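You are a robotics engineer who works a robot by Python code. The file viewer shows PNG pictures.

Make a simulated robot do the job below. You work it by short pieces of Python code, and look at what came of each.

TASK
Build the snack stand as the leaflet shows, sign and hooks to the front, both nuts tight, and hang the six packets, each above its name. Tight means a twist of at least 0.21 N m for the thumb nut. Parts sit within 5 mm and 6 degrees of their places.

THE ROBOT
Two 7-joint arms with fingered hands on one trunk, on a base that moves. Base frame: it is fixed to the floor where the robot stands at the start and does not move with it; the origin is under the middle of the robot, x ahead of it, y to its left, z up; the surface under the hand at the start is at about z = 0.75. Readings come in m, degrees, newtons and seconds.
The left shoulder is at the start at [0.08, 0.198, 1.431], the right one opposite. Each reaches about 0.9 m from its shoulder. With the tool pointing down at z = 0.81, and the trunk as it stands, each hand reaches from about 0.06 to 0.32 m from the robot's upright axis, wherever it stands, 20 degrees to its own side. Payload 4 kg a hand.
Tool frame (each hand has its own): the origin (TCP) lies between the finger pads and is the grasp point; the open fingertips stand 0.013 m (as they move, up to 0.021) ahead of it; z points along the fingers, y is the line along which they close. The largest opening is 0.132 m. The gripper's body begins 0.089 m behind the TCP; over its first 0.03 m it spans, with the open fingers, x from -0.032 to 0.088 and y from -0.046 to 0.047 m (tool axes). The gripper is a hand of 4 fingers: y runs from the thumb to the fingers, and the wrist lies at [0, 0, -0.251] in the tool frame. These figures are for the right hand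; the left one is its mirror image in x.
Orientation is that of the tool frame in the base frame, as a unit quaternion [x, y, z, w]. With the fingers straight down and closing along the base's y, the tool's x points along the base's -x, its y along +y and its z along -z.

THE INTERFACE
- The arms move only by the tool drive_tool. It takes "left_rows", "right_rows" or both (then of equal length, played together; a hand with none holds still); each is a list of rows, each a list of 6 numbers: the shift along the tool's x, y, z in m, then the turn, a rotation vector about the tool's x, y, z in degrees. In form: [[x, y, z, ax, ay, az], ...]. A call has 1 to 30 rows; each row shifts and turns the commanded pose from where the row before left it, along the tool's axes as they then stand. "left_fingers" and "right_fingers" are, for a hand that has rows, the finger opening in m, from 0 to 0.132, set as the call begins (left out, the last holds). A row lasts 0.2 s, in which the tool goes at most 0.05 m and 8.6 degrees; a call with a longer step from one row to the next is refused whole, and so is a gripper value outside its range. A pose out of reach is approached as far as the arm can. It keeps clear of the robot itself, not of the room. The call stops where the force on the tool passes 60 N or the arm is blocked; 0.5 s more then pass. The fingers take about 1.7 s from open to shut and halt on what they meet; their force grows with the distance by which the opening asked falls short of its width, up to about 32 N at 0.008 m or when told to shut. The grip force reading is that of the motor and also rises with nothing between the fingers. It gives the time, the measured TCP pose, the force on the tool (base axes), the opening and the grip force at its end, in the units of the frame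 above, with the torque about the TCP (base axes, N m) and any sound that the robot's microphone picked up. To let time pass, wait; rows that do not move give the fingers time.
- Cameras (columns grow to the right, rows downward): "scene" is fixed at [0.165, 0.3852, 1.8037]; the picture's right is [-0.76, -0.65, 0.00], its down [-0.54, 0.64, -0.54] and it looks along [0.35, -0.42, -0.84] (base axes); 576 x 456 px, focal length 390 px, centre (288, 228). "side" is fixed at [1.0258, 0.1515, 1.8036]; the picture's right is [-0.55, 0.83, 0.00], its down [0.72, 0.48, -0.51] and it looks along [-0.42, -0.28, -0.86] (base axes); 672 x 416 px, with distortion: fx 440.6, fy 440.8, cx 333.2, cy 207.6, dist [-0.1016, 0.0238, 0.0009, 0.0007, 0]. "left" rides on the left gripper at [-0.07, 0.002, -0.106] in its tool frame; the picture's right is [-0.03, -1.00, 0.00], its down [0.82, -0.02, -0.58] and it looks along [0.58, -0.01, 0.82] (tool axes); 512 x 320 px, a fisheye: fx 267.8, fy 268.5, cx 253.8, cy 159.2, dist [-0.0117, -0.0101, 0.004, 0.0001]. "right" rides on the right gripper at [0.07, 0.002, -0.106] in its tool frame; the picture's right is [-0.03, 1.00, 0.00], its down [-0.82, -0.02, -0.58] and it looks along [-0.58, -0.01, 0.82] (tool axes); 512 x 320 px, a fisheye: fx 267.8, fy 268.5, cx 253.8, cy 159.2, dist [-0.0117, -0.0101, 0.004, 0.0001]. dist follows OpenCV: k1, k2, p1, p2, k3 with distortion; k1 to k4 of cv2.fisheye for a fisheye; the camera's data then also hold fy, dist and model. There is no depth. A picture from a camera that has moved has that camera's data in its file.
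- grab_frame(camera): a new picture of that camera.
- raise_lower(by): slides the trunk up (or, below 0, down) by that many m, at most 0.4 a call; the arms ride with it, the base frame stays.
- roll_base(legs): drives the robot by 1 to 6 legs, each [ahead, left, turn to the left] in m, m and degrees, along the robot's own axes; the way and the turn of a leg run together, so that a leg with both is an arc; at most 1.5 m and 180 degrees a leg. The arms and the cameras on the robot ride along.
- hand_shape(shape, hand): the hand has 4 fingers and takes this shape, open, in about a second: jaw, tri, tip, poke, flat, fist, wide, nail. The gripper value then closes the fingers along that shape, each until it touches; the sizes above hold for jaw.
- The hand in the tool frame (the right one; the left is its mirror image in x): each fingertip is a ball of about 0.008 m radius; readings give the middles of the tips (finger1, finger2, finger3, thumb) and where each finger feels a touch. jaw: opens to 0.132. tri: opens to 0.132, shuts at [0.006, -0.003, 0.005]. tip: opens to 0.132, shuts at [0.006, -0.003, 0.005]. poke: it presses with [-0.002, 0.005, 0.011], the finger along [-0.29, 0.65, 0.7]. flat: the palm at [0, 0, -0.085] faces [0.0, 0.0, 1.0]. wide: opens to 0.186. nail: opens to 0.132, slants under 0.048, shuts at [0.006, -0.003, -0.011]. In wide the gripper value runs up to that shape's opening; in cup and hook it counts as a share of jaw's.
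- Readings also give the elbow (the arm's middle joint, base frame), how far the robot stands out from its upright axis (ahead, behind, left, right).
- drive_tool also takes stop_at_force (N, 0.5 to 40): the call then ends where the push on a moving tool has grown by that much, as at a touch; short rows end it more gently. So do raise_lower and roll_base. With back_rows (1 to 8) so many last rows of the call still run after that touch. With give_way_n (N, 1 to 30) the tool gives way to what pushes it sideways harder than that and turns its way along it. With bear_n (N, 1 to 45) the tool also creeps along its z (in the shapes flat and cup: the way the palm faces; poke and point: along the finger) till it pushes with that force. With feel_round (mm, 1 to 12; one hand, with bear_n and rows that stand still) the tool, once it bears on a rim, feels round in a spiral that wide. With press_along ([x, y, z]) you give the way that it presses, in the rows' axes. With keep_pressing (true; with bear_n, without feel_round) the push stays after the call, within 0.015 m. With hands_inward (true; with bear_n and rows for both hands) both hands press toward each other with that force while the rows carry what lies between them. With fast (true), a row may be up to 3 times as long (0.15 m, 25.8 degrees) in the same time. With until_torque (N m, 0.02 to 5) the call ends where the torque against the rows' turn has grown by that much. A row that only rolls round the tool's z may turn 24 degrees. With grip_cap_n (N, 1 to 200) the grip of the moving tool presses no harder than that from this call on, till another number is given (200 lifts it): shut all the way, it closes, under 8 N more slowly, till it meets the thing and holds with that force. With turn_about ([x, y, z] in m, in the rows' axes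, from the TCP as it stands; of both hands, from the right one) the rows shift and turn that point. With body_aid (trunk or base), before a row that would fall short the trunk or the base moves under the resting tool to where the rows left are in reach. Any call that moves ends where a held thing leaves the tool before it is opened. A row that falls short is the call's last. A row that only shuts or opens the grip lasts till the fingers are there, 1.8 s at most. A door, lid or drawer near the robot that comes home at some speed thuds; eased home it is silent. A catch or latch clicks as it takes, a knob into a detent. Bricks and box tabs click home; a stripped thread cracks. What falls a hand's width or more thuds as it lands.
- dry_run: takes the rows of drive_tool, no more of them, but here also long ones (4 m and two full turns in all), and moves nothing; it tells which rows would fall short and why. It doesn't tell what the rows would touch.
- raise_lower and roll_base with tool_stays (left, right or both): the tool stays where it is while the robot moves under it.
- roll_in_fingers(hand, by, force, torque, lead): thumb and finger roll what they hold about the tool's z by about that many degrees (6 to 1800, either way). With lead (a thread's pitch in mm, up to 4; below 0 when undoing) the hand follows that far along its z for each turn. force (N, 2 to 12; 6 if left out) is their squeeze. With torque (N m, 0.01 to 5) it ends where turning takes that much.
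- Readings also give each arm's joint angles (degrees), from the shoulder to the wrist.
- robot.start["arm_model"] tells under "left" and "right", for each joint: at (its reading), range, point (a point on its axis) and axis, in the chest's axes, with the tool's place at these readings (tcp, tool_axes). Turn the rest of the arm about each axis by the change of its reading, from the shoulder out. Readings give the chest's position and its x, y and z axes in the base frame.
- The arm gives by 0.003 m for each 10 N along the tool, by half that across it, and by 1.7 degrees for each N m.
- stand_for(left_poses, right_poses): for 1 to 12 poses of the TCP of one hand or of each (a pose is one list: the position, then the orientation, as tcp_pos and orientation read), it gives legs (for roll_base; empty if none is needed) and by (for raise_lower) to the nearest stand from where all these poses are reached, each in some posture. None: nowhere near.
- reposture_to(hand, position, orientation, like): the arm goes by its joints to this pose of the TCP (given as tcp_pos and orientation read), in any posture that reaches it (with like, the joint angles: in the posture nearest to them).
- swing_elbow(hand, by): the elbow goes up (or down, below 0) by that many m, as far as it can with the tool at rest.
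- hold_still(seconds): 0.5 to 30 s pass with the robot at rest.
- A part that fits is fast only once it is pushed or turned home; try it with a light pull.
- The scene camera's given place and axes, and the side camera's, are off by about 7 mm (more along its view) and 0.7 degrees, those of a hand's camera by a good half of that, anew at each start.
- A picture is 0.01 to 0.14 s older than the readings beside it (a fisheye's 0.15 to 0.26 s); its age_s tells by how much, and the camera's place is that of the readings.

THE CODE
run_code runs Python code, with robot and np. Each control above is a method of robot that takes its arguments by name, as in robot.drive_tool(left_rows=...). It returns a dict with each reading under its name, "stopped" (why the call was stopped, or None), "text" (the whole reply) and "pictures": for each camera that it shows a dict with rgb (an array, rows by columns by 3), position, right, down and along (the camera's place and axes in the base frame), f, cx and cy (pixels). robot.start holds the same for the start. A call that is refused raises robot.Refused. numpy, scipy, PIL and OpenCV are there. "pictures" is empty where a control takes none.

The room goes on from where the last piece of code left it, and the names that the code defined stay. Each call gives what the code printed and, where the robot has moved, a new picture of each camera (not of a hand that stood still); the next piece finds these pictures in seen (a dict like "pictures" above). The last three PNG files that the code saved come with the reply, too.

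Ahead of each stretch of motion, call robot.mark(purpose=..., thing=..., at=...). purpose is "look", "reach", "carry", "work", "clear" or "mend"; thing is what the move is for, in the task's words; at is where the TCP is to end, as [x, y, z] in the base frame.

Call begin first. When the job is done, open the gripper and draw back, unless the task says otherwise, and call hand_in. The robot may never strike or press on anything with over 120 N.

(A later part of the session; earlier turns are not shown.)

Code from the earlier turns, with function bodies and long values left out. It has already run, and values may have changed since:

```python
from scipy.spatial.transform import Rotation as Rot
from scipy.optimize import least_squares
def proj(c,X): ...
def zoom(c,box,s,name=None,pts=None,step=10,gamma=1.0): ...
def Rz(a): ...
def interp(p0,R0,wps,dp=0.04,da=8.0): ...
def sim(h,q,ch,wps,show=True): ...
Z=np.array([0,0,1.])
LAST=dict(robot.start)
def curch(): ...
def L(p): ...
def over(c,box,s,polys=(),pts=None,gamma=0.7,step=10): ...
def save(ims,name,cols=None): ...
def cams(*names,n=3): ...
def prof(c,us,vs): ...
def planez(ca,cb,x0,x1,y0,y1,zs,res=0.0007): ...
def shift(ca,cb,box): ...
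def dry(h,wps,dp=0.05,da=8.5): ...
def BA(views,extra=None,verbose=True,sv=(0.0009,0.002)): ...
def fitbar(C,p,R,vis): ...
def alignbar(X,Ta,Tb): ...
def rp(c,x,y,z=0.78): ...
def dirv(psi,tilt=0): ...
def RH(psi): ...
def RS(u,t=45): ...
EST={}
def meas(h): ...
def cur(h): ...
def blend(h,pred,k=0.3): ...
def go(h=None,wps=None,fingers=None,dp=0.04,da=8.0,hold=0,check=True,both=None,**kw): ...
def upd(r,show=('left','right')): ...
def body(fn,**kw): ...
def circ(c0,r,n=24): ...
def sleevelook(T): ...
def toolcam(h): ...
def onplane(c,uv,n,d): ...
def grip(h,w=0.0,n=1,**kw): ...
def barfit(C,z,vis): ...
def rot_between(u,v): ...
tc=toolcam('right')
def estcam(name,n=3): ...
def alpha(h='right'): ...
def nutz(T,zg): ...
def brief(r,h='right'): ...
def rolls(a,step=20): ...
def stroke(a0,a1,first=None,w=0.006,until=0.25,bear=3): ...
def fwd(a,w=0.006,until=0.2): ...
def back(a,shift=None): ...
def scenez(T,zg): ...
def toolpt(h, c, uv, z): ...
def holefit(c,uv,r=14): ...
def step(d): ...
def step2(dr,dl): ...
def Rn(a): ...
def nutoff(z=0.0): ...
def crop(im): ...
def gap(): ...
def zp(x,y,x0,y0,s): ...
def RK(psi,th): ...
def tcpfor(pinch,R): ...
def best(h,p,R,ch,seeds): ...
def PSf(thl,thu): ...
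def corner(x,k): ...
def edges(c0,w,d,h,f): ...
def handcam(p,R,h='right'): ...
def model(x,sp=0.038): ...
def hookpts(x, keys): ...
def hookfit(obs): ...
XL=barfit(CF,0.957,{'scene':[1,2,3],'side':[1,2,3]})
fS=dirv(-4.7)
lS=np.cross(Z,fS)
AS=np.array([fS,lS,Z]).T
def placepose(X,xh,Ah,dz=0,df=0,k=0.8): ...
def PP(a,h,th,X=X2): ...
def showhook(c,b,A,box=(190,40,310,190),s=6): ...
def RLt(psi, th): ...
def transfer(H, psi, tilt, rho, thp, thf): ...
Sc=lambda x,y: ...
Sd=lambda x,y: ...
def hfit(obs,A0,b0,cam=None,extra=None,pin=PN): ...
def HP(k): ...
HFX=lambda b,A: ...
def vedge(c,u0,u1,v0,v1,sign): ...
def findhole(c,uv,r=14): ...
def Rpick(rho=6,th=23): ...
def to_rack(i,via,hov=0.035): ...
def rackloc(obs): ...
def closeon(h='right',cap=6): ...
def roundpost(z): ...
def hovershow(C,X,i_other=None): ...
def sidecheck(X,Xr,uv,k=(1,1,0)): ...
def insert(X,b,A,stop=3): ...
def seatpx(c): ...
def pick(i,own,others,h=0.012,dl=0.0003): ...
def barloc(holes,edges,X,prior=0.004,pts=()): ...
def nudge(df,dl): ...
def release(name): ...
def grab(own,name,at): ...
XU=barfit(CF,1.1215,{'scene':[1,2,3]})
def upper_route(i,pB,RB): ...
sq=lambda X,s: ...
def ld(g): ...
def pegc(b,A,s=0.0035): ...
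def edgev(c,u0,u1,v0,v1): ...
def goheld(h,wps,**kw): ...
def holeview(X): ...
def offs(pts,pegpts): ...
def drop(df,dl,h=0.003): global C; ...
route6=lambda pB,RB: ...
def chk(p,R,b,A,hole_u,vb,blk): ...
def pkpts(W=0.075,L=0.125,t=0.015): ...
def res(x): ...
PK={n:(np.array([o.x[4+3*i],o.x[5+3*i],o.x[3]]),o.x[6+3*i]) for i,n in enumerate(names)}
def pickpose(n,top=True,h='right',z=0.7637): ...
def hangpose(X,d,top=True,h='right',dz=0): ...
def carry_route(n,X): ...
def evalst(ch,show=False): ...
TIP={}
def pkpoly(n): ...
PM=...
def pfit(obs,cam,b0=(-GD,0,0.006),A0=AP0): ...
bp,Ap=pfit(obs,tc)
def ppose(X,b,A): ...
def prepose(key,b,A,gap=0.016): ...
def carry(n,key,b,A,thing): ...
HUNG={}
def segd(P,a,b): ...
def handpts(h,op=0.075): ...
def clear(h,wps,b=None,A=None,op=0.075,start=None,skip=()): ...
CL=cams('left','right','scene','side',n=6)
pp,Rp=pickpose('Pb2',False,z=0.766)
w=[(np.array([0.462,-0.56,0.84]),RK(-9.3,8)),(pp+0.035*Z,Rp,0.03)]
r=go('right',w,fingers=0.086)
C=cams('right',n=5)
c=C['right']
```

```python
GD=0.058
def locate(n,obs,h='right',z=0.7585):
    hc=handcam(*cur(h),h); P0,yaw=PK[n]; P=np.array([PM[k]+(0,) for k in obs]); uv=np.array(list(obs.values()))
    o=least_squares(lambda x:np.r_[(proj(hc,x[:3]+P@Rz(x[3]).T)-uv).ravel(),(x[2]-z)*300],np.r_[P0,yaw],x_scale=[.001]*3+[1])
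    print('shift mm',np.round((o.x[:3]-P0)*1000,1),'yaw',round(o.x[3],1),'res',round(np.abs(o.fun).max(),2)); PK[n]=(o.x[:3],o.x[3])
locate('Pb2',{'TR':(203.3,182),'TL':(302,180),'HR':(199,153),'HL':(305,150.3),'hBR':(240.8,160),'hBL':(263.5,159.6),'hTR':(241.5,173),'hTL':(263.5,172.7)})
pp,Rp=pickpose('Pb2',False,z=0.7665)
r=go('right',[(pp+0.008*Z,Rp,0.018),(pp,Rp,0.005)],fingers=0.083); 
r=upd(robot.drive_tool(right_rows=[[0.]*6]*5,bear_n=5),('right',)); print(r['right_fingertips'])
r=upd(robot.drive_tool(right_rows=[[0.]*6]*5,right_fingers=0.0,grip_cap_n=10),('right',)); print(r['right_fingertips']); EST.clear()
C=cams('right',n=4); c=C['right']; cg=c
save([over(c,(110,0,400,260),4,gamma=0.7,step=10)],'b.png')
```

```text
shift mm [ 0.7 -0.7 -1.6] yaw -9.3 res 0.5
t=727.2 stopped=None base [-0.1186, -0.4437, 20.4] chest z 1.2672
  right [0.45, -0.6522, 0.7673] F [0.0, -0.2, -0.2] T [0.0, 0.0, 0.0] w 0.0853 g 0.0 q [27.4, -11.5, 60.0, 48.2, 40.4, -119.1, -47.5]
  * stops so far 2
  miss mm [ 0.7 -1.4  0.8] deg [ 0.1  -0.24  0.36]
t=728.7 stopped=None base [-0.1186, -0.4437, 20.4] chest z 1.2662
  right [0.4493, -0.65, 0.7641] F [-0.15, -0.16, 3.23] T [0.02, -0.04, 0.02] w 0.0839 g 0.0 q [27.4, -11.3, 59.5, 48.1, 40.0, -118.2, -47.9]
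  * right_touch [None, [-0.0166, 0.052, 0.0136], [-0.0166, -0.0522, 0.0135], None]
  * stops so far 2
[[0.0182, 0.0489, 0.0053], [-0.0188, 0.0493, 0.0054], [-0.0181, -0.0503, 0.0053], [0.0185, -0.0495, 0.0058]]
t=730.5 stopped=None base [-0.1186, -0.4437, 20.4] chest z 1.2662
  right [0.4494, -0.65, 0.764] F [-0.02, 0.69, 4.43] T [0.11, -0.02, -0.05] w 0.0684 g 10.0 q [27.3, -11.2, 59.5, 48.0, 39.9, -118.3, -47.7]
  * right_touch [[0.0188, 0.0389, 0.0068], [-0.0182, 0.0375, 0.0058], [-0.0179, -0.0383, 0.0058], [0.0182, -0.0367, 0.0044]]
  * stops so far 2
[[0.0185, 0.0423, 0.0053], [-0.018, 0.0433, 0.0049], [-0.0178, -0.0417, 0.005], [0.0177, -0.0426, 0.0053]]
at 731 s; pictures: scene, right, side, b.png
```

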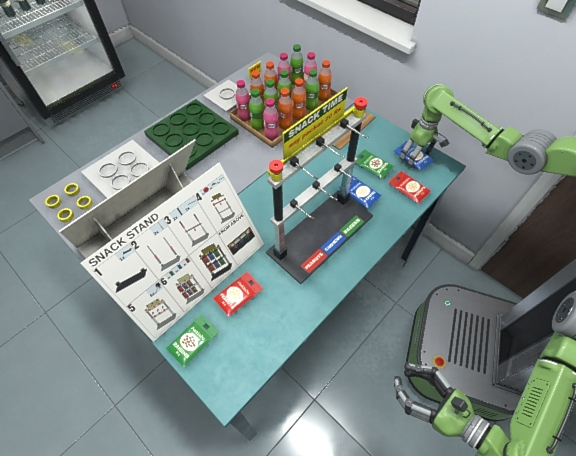

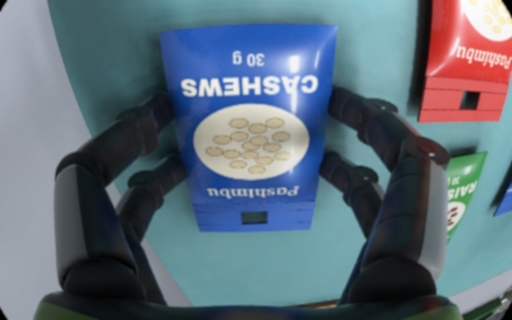

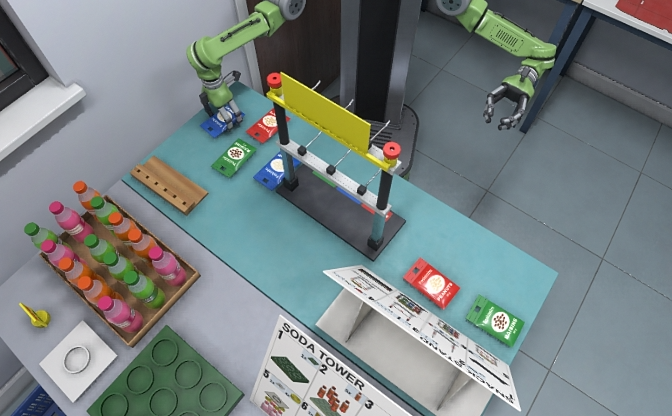

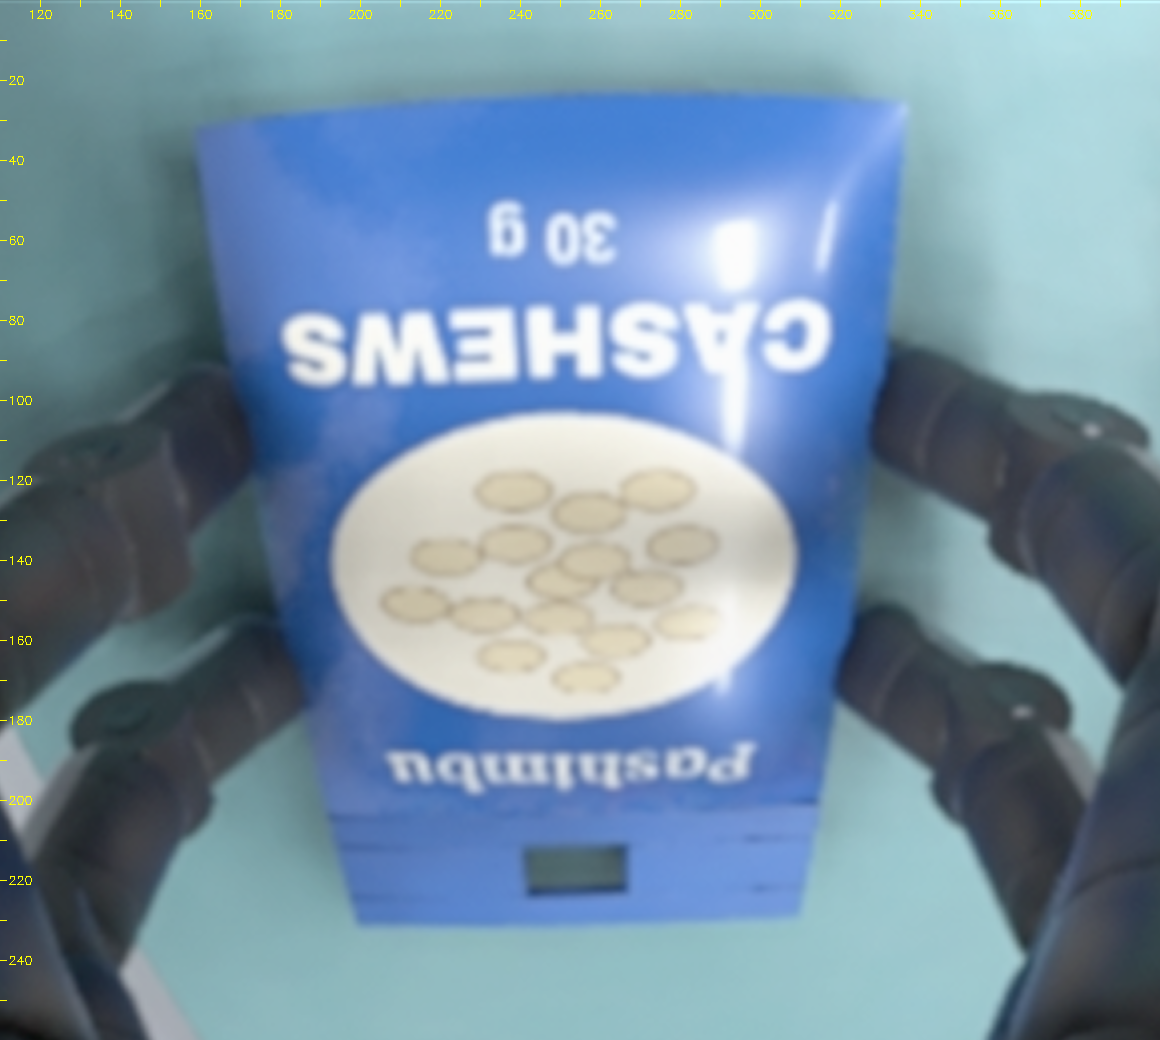

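```python
obs0={'TR':(199.3,231.3),'TL':(309.7,229),'HR':(192,204.3),'HL':(314.3,200.7),'BR':(159,32),'BL':(337,25.2),'hBR':(241,211.5),'hBL':(267,211),'hTR':(241.5,224),'hTL':(267,223.4)}
b0_,A0_=pfit(obs0,tc,(-GD,0,0.006))
def track(ref,b0,A0,img,cam=tc,show=True):
    # rigid photometric fit of the packet (mid-plane + pillow height) against a reference picture
    U,V=np.meshgrid(np.linspace(-0.116,0.017,90),np.linspace(-0.041,0.041,56)); U,V=U.ravel(),V.ravel()
    keep=~((np.abs(V)>0.033)&(np.abs(U+GD)<0.045)); U,V=U[keep],V[keep]
    Hh=0.007*np.sqrt(np.clip(1-((U+0.0625)/0.05)**2,0,1))*np.sqrt(np.clip(1-(V/0.0375)**2,0,1)); P=np.c_[U,V,Hh]
    from scipy.ndimage import map_coordinates,gaussian_filter
    def ch_(im,s):
        f=im['rgb'].astype(float)+8; g=f[...,1]/f.sum(2); r_=f[...,0]/f.sum(2); return [gaussian_filter(g,s),gaussian_filter(r_,s)]
    x=np.zeros(6)
    for s in (3,1.2):
        I0,I1=ch_(ref,s),ch_(img,s); uv=proj(cam,P@A0.T+b0)-0.5; T=[map_coordinates(I,uv.T[::-1],order=1,mode='nearest') for I in I0]
        c0=b0+A0@np.array([-GD,0,0])
        def pose(x): Rr=Rot.from_rotvec(x[3:]).as_matrix(); return c0+x[:3]+Rr@(b0-c0),Rr@A0
        def res(x):
            b,A=pose(x); uv=proj(cam,P@A.T+b)-0.5
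            return np.concatenate([map_coordinates(I,uv.T[::-1],order=1,mode='nearest')-t for I,t in zip(I1,T)])
        x=least_squares(res,x,x_scale=[.001]*3+[.02]*3,diff_step=None,loss='soft_l1',f_scale=0.01,jac=lambda x:np.array([(res(x+d)-res(x-d))/(2*d.sum()) for d in np.diag([2e-4]*3+[4e-3]*3)]).T,max_nfev=25).x
    if show: print('   moved mm',np.round(x[:3]*1000,2),'deg',np.round(np.degrees(x[3:]),2))
    return pose(x)
robot.mark(purpose='carry',thing='blue CASHEWS packet',at=[0.516,-0.177,0.905])
p,R=cur('right'); r=go('right',[(p+0.010*Z,R,0.005)])
fr_=[cams('right',n=1)['right']]
for i in range(3):
    r=upd(robot.hold_still(seconds=1.0),()); print(r['right_grip_width'],r['right_gripper_force'],r.get('right_touch')); fr_.append(cams('right',n=1)['right'])
    if not r.get('right_touch'): break
for f in fr_: track(cg,b0_,A0_,f)
save([over(f,(140,10,360,250),2.2,gamma=0.7,step=20) for f in fr_],'b.png')
```

```text
hole in tool mm [-56.6   0.6   4.7] rot [0.7 0.8 0.1] res 0.86
t=731.5 stopped=None base [-0.1186, -0.4437, 20.4] chest z 1.2683
  right [0.4496, -0.6516, 0.7707] F [0.4, 0.9, -0.4] T [0.0, 0.0, -0.01] w 0.0684 g 10.3 q [27.3, -12.0, 60.9, 48.3, 40.7, -119.7, -46.9]
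  * right_touch [[0.0179, 0.0373, 0.0049], [-0.0176, 0.0362, 0.005], [-0.0185, -0.0371, 0.0046], [0.0179, -0.0376, 0.0038]]
  * stops so far 2
  miss mm [ 0.2 -1.6 -3.3] deg [ 0.01  0.11 -0.  ]
t=732.5 stopped=None base [-0.1186, -0.4437, 20.4] chest z 1.2683
  * stops so far 2
0.0684 10.3 [[0.0184, 0.0363, 0.0046], [-0.0175, 0.0369, 0.0048], [-0.0178, -0.0364, 0.0051], [0.0181, -0.037, 0.0041]]
t=733.5 stopped=None base [-0.1186, -0.4437, 20.4] chest z 1.2683
  * stops so far 2
0.0684 10.2 [[0.0186, 0.037, 0.0051], [-0.0172, 0.0363, 0.0053], [-0.0178, -0.0368, 0.0049], [0.0181, -0.0377, 0.004]]
t=734.5 stopped=None base [-0.1186, -0.4437, 20.4] chest z 1.2683
  * stops so far 2
0.0684 10.0 [[0.0183, 0.0378, 0.0046], [-0.0177, 0.0371, 0.0056], [-0.0182, -0.0374, 0.0049], [0.0186, -0.0374, 0.0043]]
   moved mm [-0.   -0.11  0.01] deg [-0.01  0.01 -0.03]
   moved mm [-0.01 -0.11  0.03] deg [ 0.01  0.   -0.04]
   moved mm [-0.01 -0.12  0.03] deg [ 0.01 -0.   -0.04]
   moved mm [-0.01 -0.11  0.03] deg [ 0.01 -0.   -0.04]
at 734 s; pictures: scene, right, side, b.png
```

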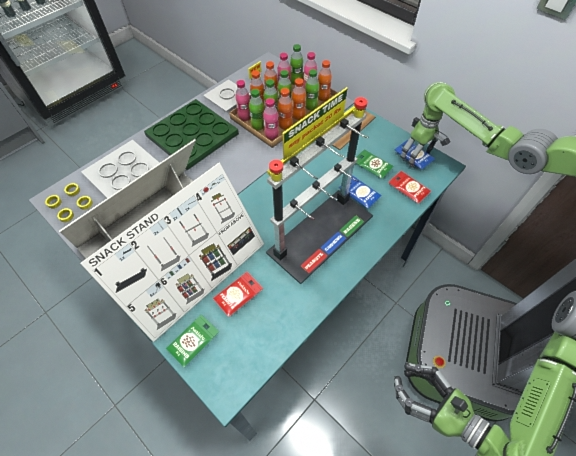

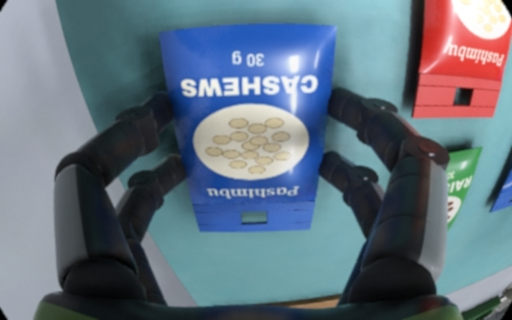

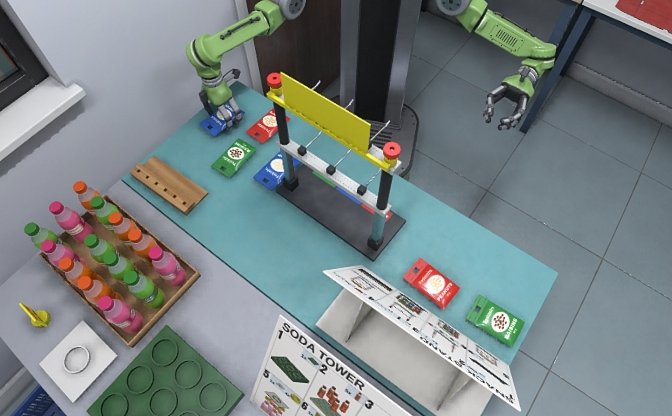

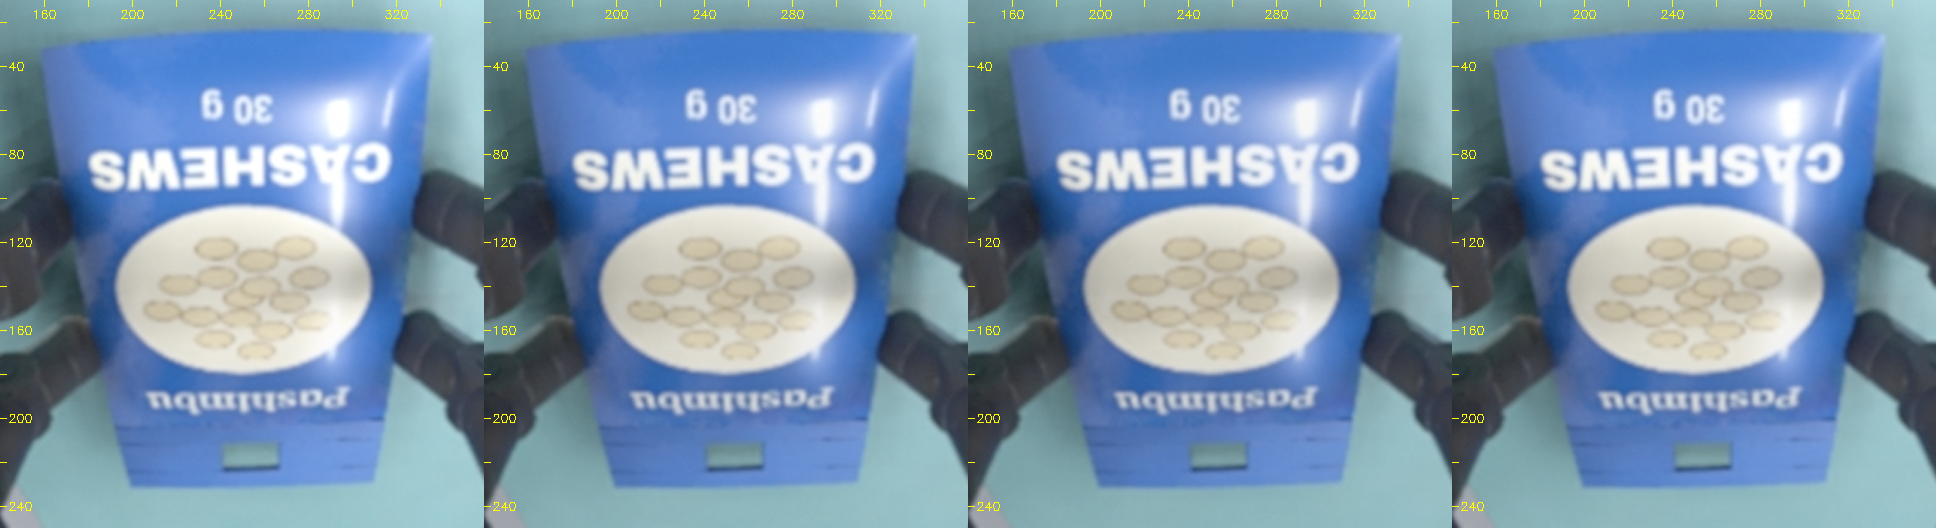

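```python
p,R=cur('right')
w=[(np.array([0.485,-0.635,0.802]),RK(-8,28),0.012)]
Q=sim('right',np.array(LAST['right_joint angles']),curch(),w)
r=goheld('right',w,da=6)
f=cams('right',n=2)['right']; track(cg,b0_,A0_,f)
```

```text
[ 0.485 -0.635  0.802] [ 24 -28  57  74  24 -89 -59] err 0.000 elbow [ 0.06 -0.6   0.99]
t=736.0 stopped=None base [-0.1186, -0.4437, 20.4] chest z 1.2683
  right [0.4855, -0.6357, 0.8] F [-0.9, 0.0, -0.8] T [0.02, -0.01, -0.01] w 0.0684 g 10.3 q [23.5, -27.7, 57.1, 73.3, 23.9, -89.3, -58.9]
  * right_touch [[0.0181, 0.0373, 0.0054], [-0.018, 0.0374, 0.0053], [-0.0176, -0.037, 0.0044], [0.0181, -0.0369, 0.0035]]
  * stops so far 2
  miss mm [ 0.5 -0.7 -2. ] deg [-0.16  0.16  0.15]
   moved mm [ 0.31 -0.1  -0.14] deg [0.58 1.47 0.27]
at 736 s; pictures: scene, right, side
```

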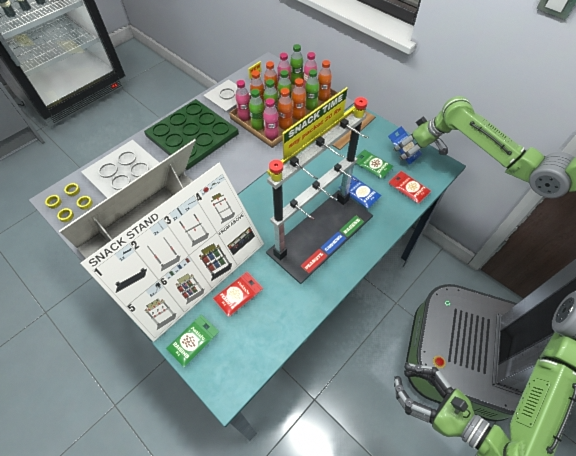

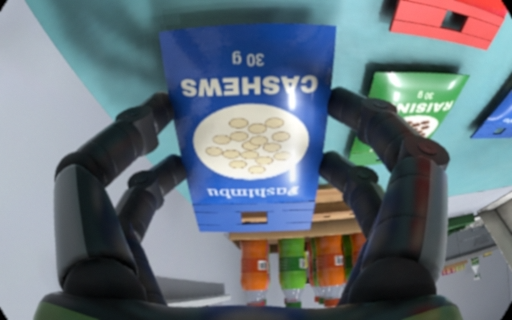

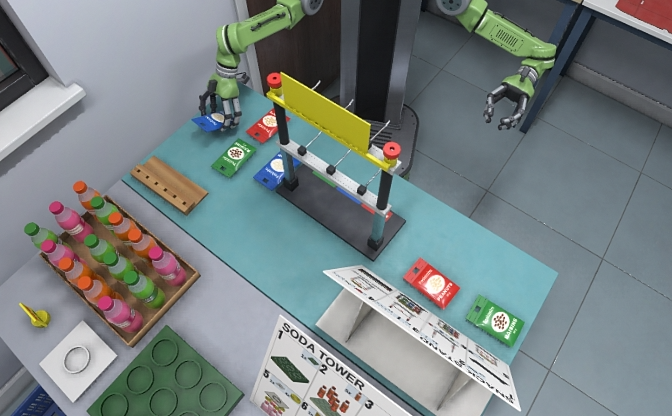

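```python
from scipy.ndimage import map_coordinates,gaussian_filter
def track(ref,b0,A0,img,cam=tc,show=True):
    U,V=np.meshgrid(np.linspace(-0.100,-0.018,90),np.linspace(-0.031,0.031,56)); U,V=U.ravel(),V.ravel()
    Hh=0.007*np.sqrt(np.clip(1-((U+0.0625)/0.05)**2,0,1))*np.sqrt(np.clip(1-(V/0.0375)**2,0,1)); P=np.c_[U,V,Hh]
    def ch_(im,s):
        f=im['rgb'].astype(float); g=f.min(2); g=gaussian_filter(g,s)-gaussian_filter(g,4*s); return g/np.sqrt(gaussian_filter(g*g,8)+30)
    x=np.zeros(6); c0=b0+A0@np.array([-GD,0,0])
    def pose(x): Rr=Rot.from_rotvec(x[3:]).as_matrix(); return c0+x[:3]+Rr@(b0-c0),Rr@A0
    for s in (2.5,1.0):
        I0,I1=ch_(ref,s),ch_(img,s); T=map_coordinates(I0,(proj(cam,P@A0.T+b0)-0.5).T[::-1],order=1,mode='nearest')
        def res(x):
            b,A=pose(x); return map_coordinates(I1,(proj(cam,P@A.T+b)-0.5).T[::-1],order=1,mode='nearest')-T
        x=least_squares(res,x,x_scale=[.001]*3+[.02]*3,loss='cauchy',f_scale=0.3,jac=lambda x:np.array([(res(x+d)-res(x-d))/(2*d.sum()) for d in np.diag([2e-4]*3+[4e-3]*3)]).T,max_nfev=25).x
    if show: print('   moved mm',np.round(x[:3]*1000,2),'deg',np.round(np.degrees(x[3:]),2))
    return pose(x)
track(cg,b0_,A0_,fr_[-1]); track(cg,b0_,A0_,f)
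save([over(x,(140,10,360,250),4,gamma=0.7,step=20) for x in (fr_[-1],f)],'b.png')
```

```text
moved mm [-0.01 -0.11  0.01] deg [ 0.08  0.03 -0.04]
   moved mm [-0.09 -0.12  0.24] deg [ 0.1  -0.11 -0.03]
at 736 s; pictures: b.png
```

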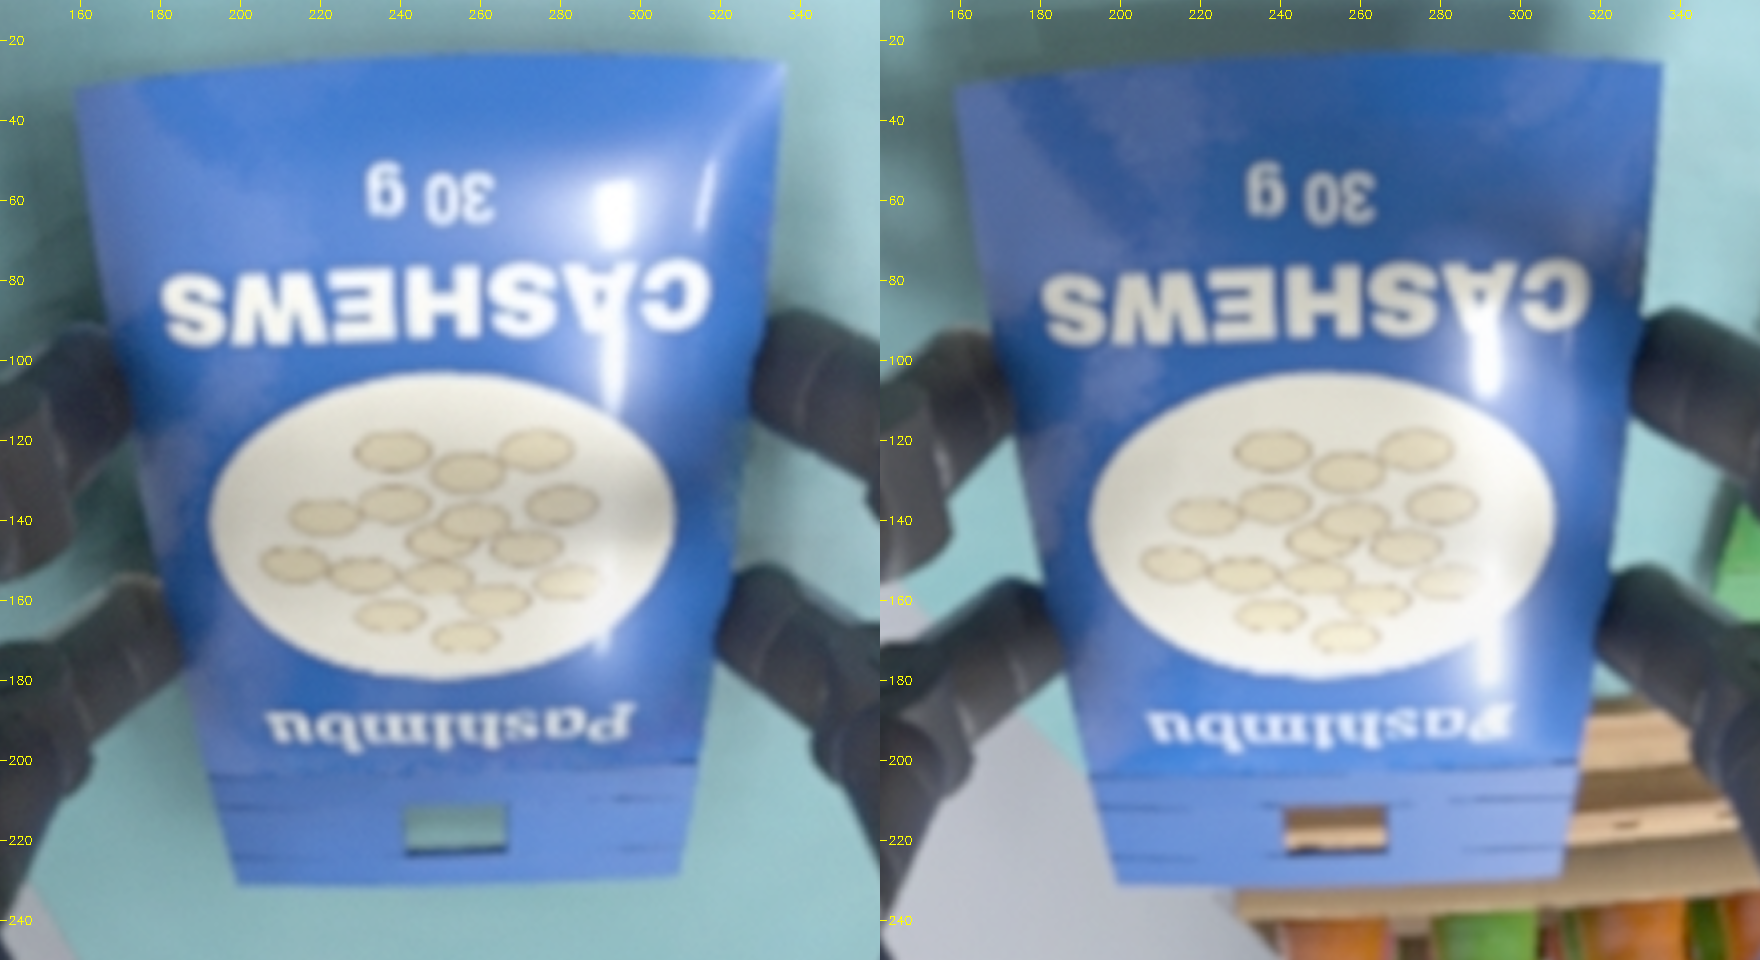

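```python
bp,Ap=b0_,A0_; ph,Rh=prepose('L2',bp,Ap)
w=[(np.array([0.48,-0.61,0.812]),RK(-7.5,30),0.014),(np.array([0.465,-0.52,0.838]),RK(-6,38),0.025),(np.array([0.42,-0.36,0.875]),RK(-4.7,62),0.028),(ph-0.028*fS-0.045*lS-0.008*Z,RK(-4.7,85),0.028),(ph,Rh,0.014)]
Q=sim('right',np.array(LAST['right_joint angles']),curch(),w); clear('right',w,bp,Ap)
r=goheld('right',w,da=6)
C=cams('right','scene','side',n=5); c=C['right']
bp,Ap=track(cg,b0_,A0_,c)
def hview(key,b,A,h='right'):
    p,R=meas(h); H=np.array([PM[k]+(0,) for k in('hTL','hTR','hBR','hBL')])@(R@A).T+p+R@b; ctr=p+R@b
    u=proj(C['scene'],ctr)[0]; print('hole - tip (f,l,z) mm',np.round((ctr-TIP[key])@AS*1000,1))
    cam=toolcam(h); v=proj(cam,b)[0]; v0=int(np.clip(v[1]-55,0,210))
    save([over(C[h],(195,v0,315,v0+110),7,gamma=0.7,step=10),over(C['scene'],(int(u[0])-30,int(u[1])-30,int(u[0])+30,int(u[1])+30),13,polys=[H],pts=np.array([TIP[key]]),gamma=0.8)],'b.png')
hview('L2',bp,Ap)
```

```text
[ 0.48  -0.61   0.812] [ 19 -31  58  76  21 -88 -55] err 0.000 elbow [ 0.05 -0.6   0.99]
[ 0.465 -0.52   0.838] [  2 -36  58  84   8 -84 -41] err 0.000 elbow [ 0.02 -0.6   0.99]
[ 0.42  -0.36   0.875] [-36 -30  49  81 -31 -83   0] err 0.000 elbow [ 0.03 -0.6   0.98]
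[ 0.423 -0.215  0.908] [-50   2  32  53 -59 -89  28] err 0.000 elbow [ 0.07 -0.48  0.98]
[ 0.455 -0.172  0.916] [-48  17  22  40 -69 -86  36] err 0.000 elbow [ 0.1  -0.43  1.  ]
   wire L2 (np.float64(0.011), [0.455, -0.172, 0.916])
   wire L3 (np.float64(0.02), [0.422, -0.283, 0.893])
   wire L1 (np.float64(0.046), [0.455, -0.172, 0.916])
   post 4 (np.float64(0.052), [0.428, -0.387, 0.869])
t=741.0 stopped=None base [-0.1186, -0.4437, 20.4] chest z 1.2679
  right [0.4541, -0.1708, 0.9145] F [-0.2, 0.5, 0.2] T [0.0, 0.01, 0.02] w 0.0682 g 9.5 q [-48.0, 17.0, 22.7, 40.6, -68.2, -86.7, 35.6]
  * right_touch [[0.0178, 0.0368, 0.0052], [-0.0182, 0.0362, 0.0052], [-0.0182, -0.038, 0.0048], [0.0179, -0.0367, 0.0042]]
  * stops so far 2
  miss mm [-0.9  1.4 -1.8] deg [ 0.02  0.44 -0.03]
   moved mm [-0.   -0.19  0.31] deg [ 0.43  0.14 -0.05]
hole - tip (f,l,z) mm [-16.1   1.2  -1.9]
at 741 s; pictures: scene, right, side, b.png
```

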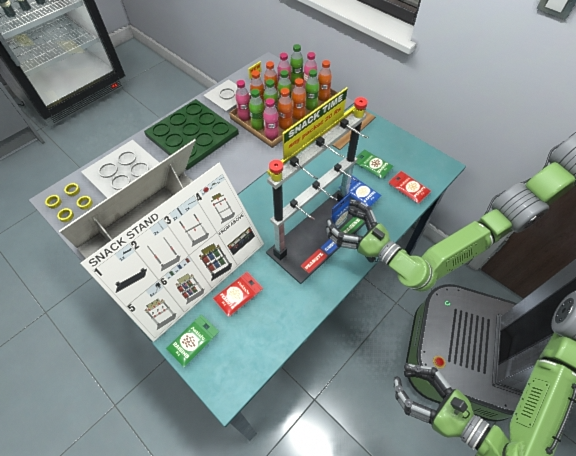

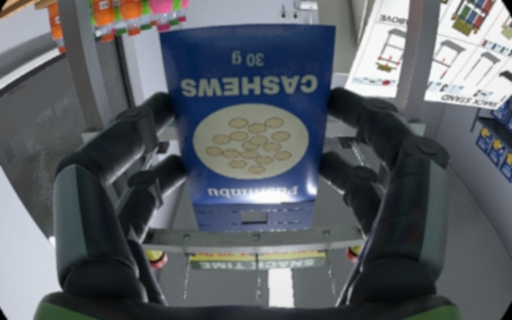

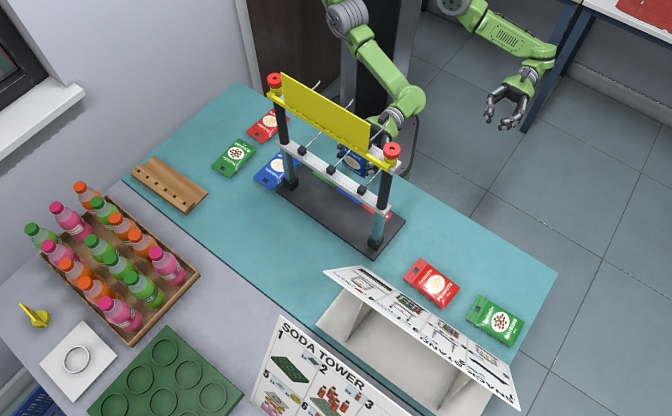

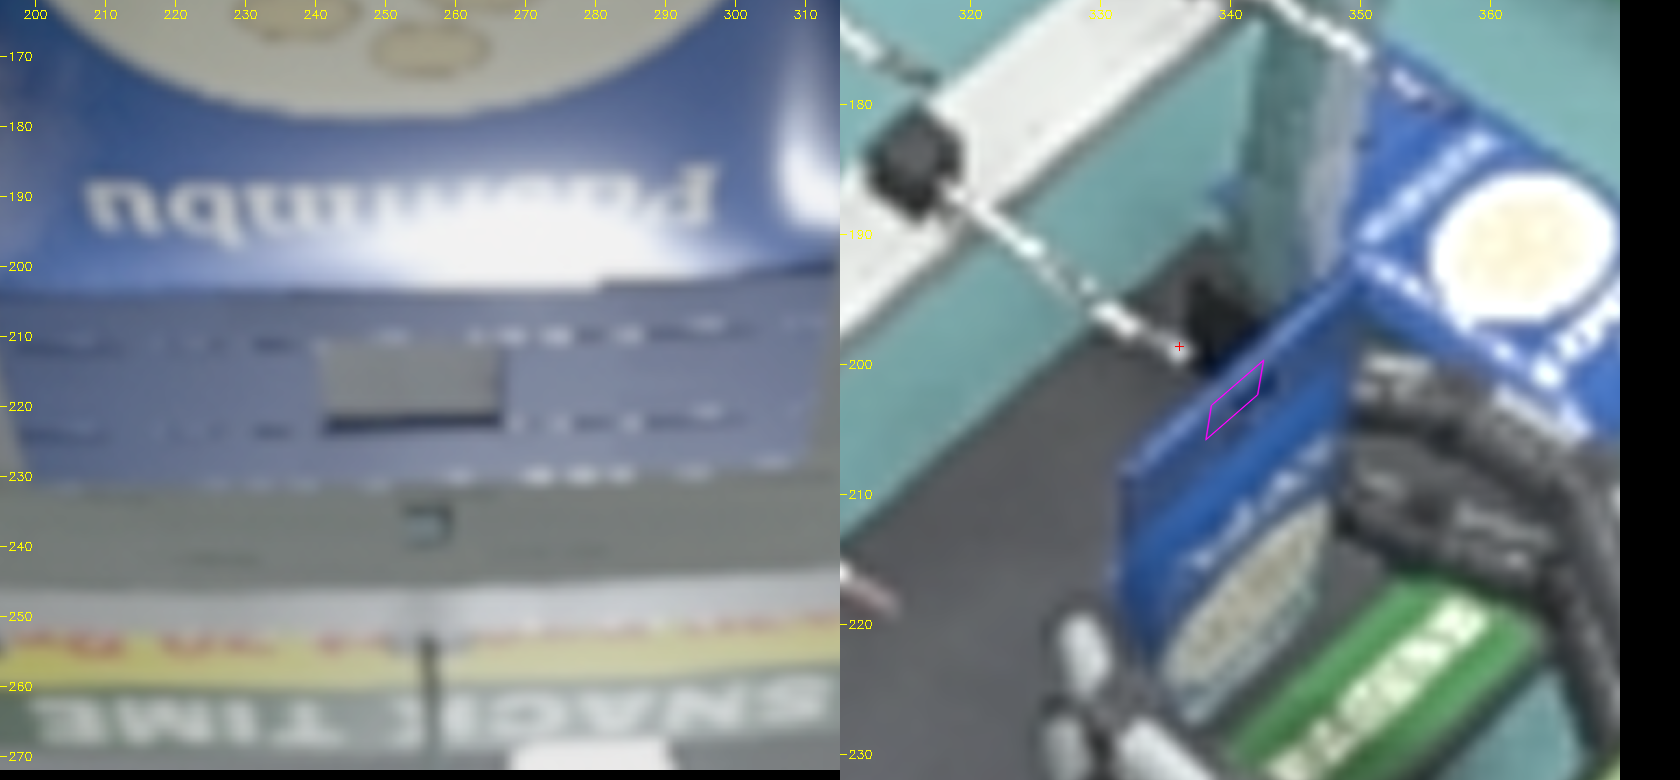

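```python
def wirept(key,d):
    X=(XU if key[0]=='U' else XL)[int(key[1])]; T=TIP[key]-X; l=T@lS*d/0.073; z=T[2]-0.0048*np.clip((0.073-d)/0.011,0,1)
    return X-d*fS+l*lS+z*Z
def thread(h,key,b,A,d,dz=0.0):
    off=dz*Z
    w=[(*ppose(wirept(key,0.073)+off,b,A),0.004),(*ppose(wirept(key,0.060)+off,b,A),0.004),(*ppose(wirept(key,d+0.005)+off-0.001*Z,b,A),0.005),(*ppose(wirept(key,d)+off-0.002*Z,b,A),0.003)]
    return goheld(h,w,stop_at_force=2)
r=thread('right','L2',bp,Ap,0.027,dz=0.0005)
C=cams('right','scene','side',n=5); b_,A_=track(cg,b0_,A0_,C['right']); hview('L2',b_,A_)
```

```text
t=745.6 stopped=None base [-0.1186, -0.4437, 20.4] chest z 1.268
  right [0.5168, -0.1787, 0.9092] F [0.4, -0.1, 0.1] T [0.0, 0.03, 0.01] w 0.0682 g 9.9 q [-40.9, 24.6, 17.3, 34.3, -75.3, -77.9, 37.4]
  * right_touch [[0.0179, 0.0373, 0.005], [-0.0178, 0.0377, 0.0052], [-0.0175, -0.0364, 0.0053], [0.0186, -0.037, 0.0041]]
  * stops so far 2
  miss mm [ 0.4 -0.8 -0.8] deg [-0.12  0.01  0.1 ]
   moved mm [ 0.   -0.19  0.28] deg [ 0.45  0.16 -0.06]
hole - tip (f,l,z) mm [46.4 -1.4 -7.1]
at 746 s; pictures: scene, right, side, b.png
```

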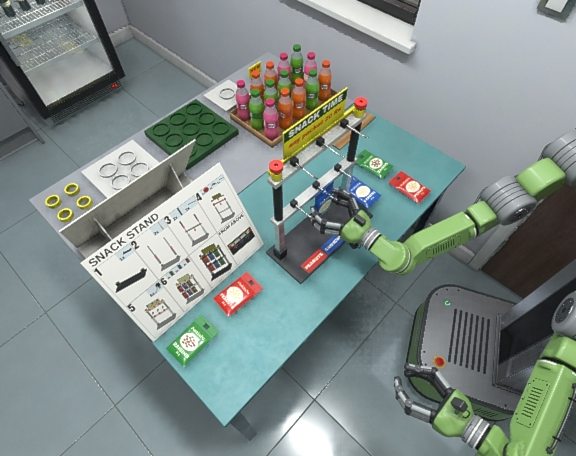

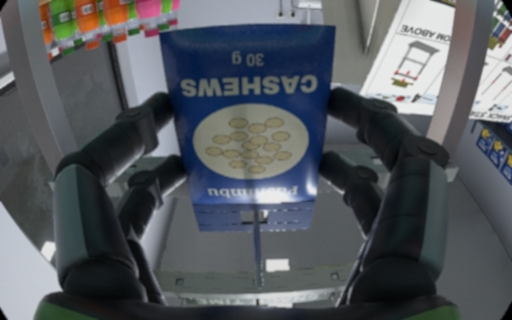

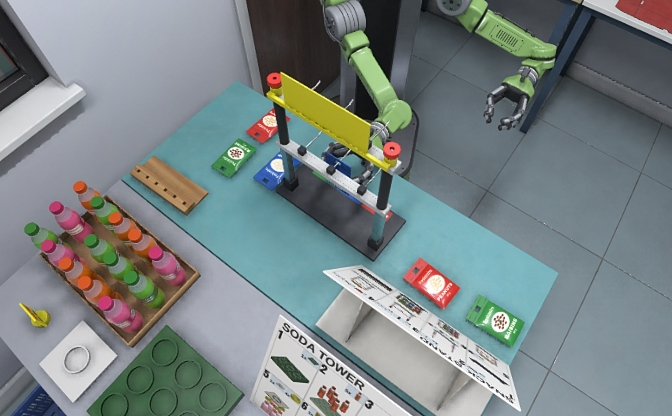

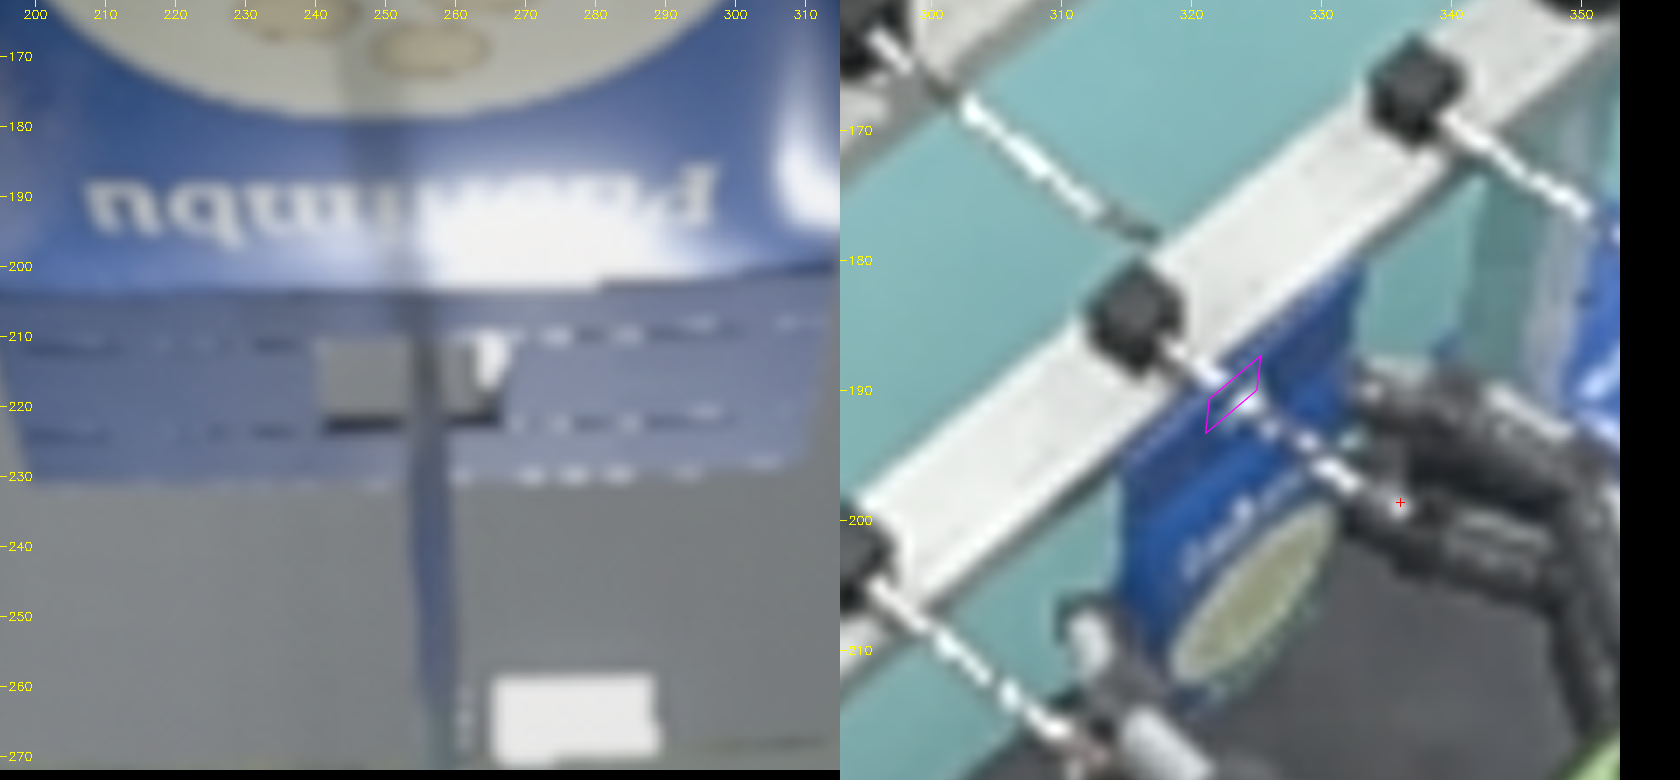

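```python
def letgo(h,thing,back=0.075,dl=0.0,op=0.086):
    p,R=cur(h); robot.mark(purpose='clear',thing=thing,at=[float(v) for v in p-back*R[:,2]])
    p1=p-0.001*Z+dl*lS
    return go(h,[(p1,R),(p1,R),(p1,R),(p1-0.012*R[:,2],R),(p1-back*R[:,2],R,0.022)],fingers=op)
r=letgo('right','blue CASHEWS packet',dl=0.0008)
HUNG['L2']=wirept('L2',0.027)-0.005*Z
C=cams('right','scene','side',n=4)
save([over(C['right'],(150,0,360,260),3.5,gamma=0.7,step=20),zoom(C['scene'],(290,160,380,260),9)],'b.png')
```

```text
t=747.6 stopped=None base [-0.1186, -0.4437, 20.4] chest z 1.268
  right [0.4427, -0.1728, 0.9078] F [0.2, 0.2, -0.7] T [-0.01, -0.01, 0.02] w 0.0829 g 0.1 q [-49.1, 16.1, 21.7, 41.7, -68.6, -87.5, 36.8]
  * stops so far 2
  miss mm [ 0.9 -0.1  0.2] deg [-0.08  0.09  0.23]
at 748 s; pictures: scene, right, side, b.png
```

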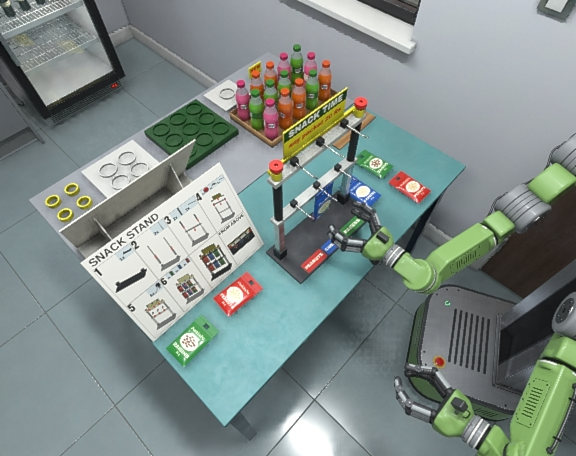

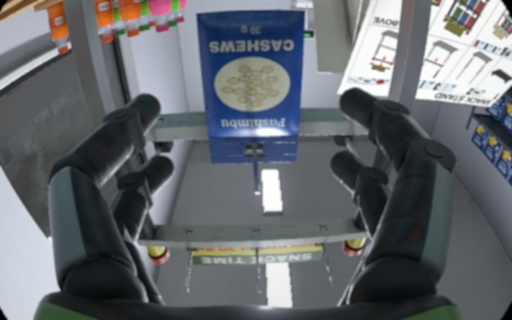

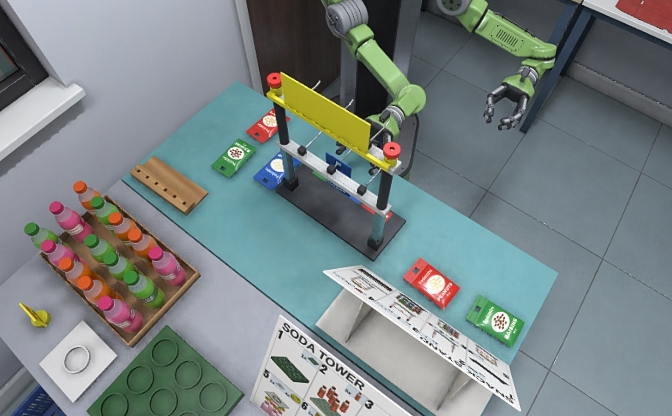

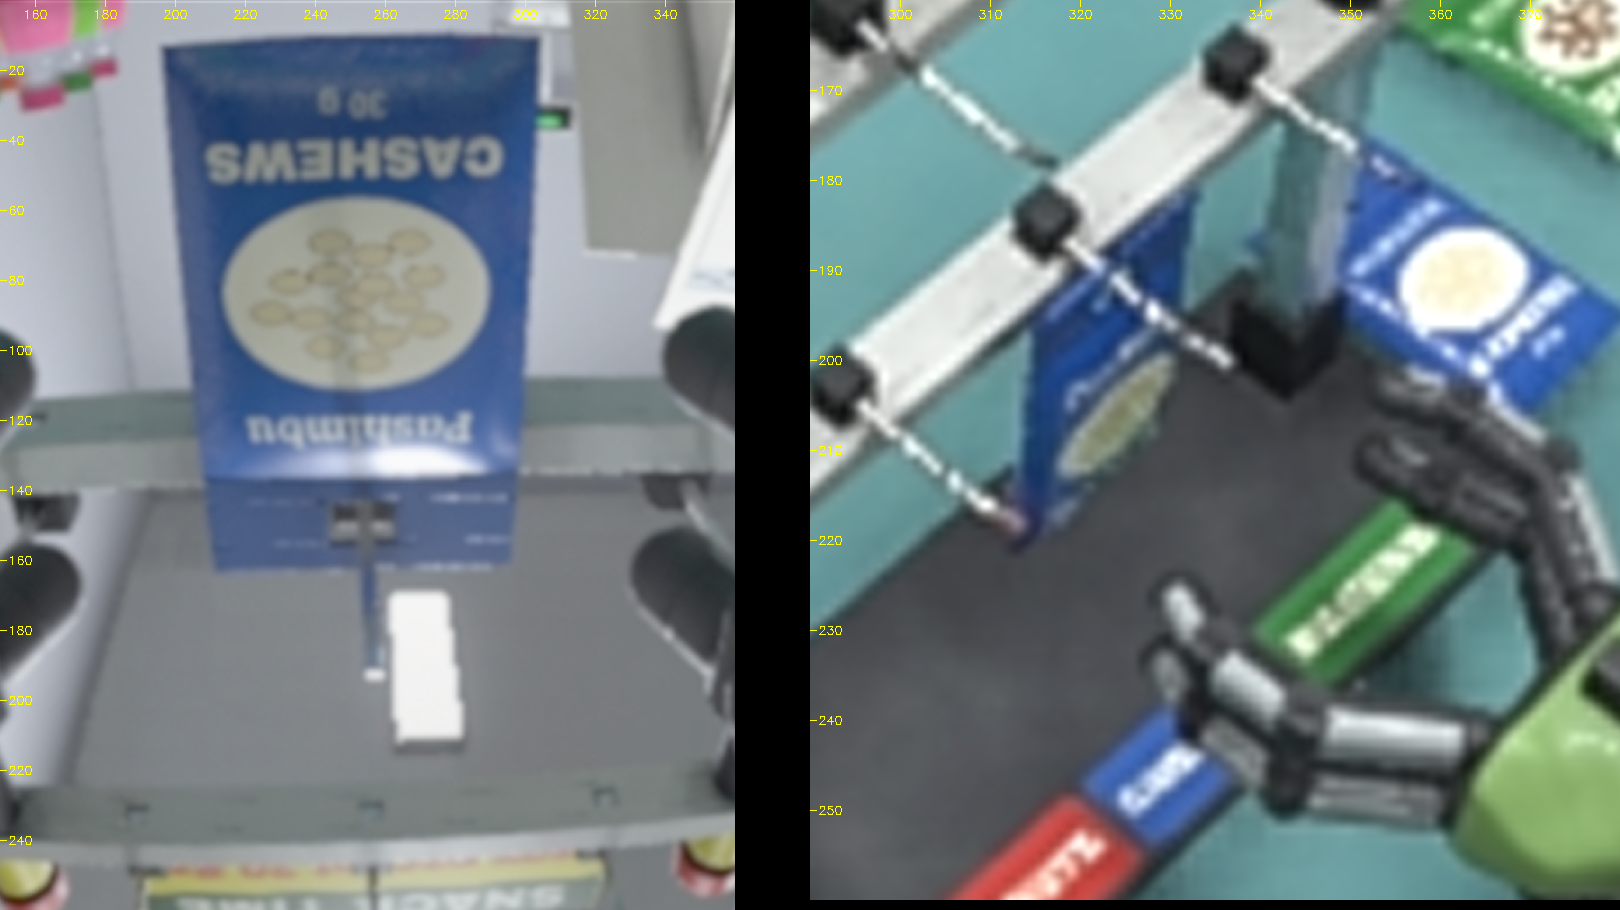

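```python
pp,Rp=pickpose('Pg2',False,z=0.766)
robot.mark(purpose='reach',thing='green RAISINS packet',at=[float(v) for v in pp])
w=[(np.array([0.425,-0.33,0.89]),RK(-4.7,62)),(np.array([0.47,-0.46,0.85]),RK(-3,28)),(pp+0.035*Z,Rp,0.03)]
Q=sim('right',np.array(LAST['right_joint angles']),curch(),w); clear('right',w,op=0.086)
r=go('right',w)
C=cams('right','scene','side',n=5); c=C['right']
hc=handcam(*cur('right')); hc['rgb']=c['rgb']
save([over(hc,(150,0,360,260),4.5,polys=pkpoly('Pg2'),gamma=0.7,step=10),over(hc,(340,0,512,200),4.5,gamma=0.7,step=10)],'b.png')
```

```text
[ 0.425 -0.33   0.89 ] [-38 -25  50  77 -30 -87   1] err 0.000 elbow [ 0.04 -0.57  0.98]
[ 0.47 -0.46  0.85] [  -4  -26   63   72   19 -101  -33] err 0.000 elbow [ 0.08 -0.58  1.01]
[ 0.539 -0.527  0.801] [  13   15   49   31   39 -116  -43] err 0.000 elbow [ 0.23 -0.57  1.06]
   wire L3 (np.float64(0.045), [0.439, -0.202, 0.904])
   post 4 (np.float64(0.046), [0.449, -0.399, 0.869])
   wire L2 (np.float64(0.047), [0.438, -0.212, 0.903])
   packet L2 -0.03 (np.float64(0.054), [0.434, -0.251, 0.899])
t=750.6 stopped=None base [-0.1186, -0.4437, 20.4] chest z 1.267
  right [0.5389, -0.5308, 0.8008] F [0.1, -0.2, 0.7] T [0.02, -0.02, -0.01] w 0.0829 g 0.0 q [12.9, 14.4, 48.6, 32.3, 39.8, -117.7, -42.0]
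  * stops so far 2
  miss mm [-0.1 -3.5 -0.2] deg [ 0.12  0.34 -0.06]
at 751 s; pictures: scene, right, side, b.png
```

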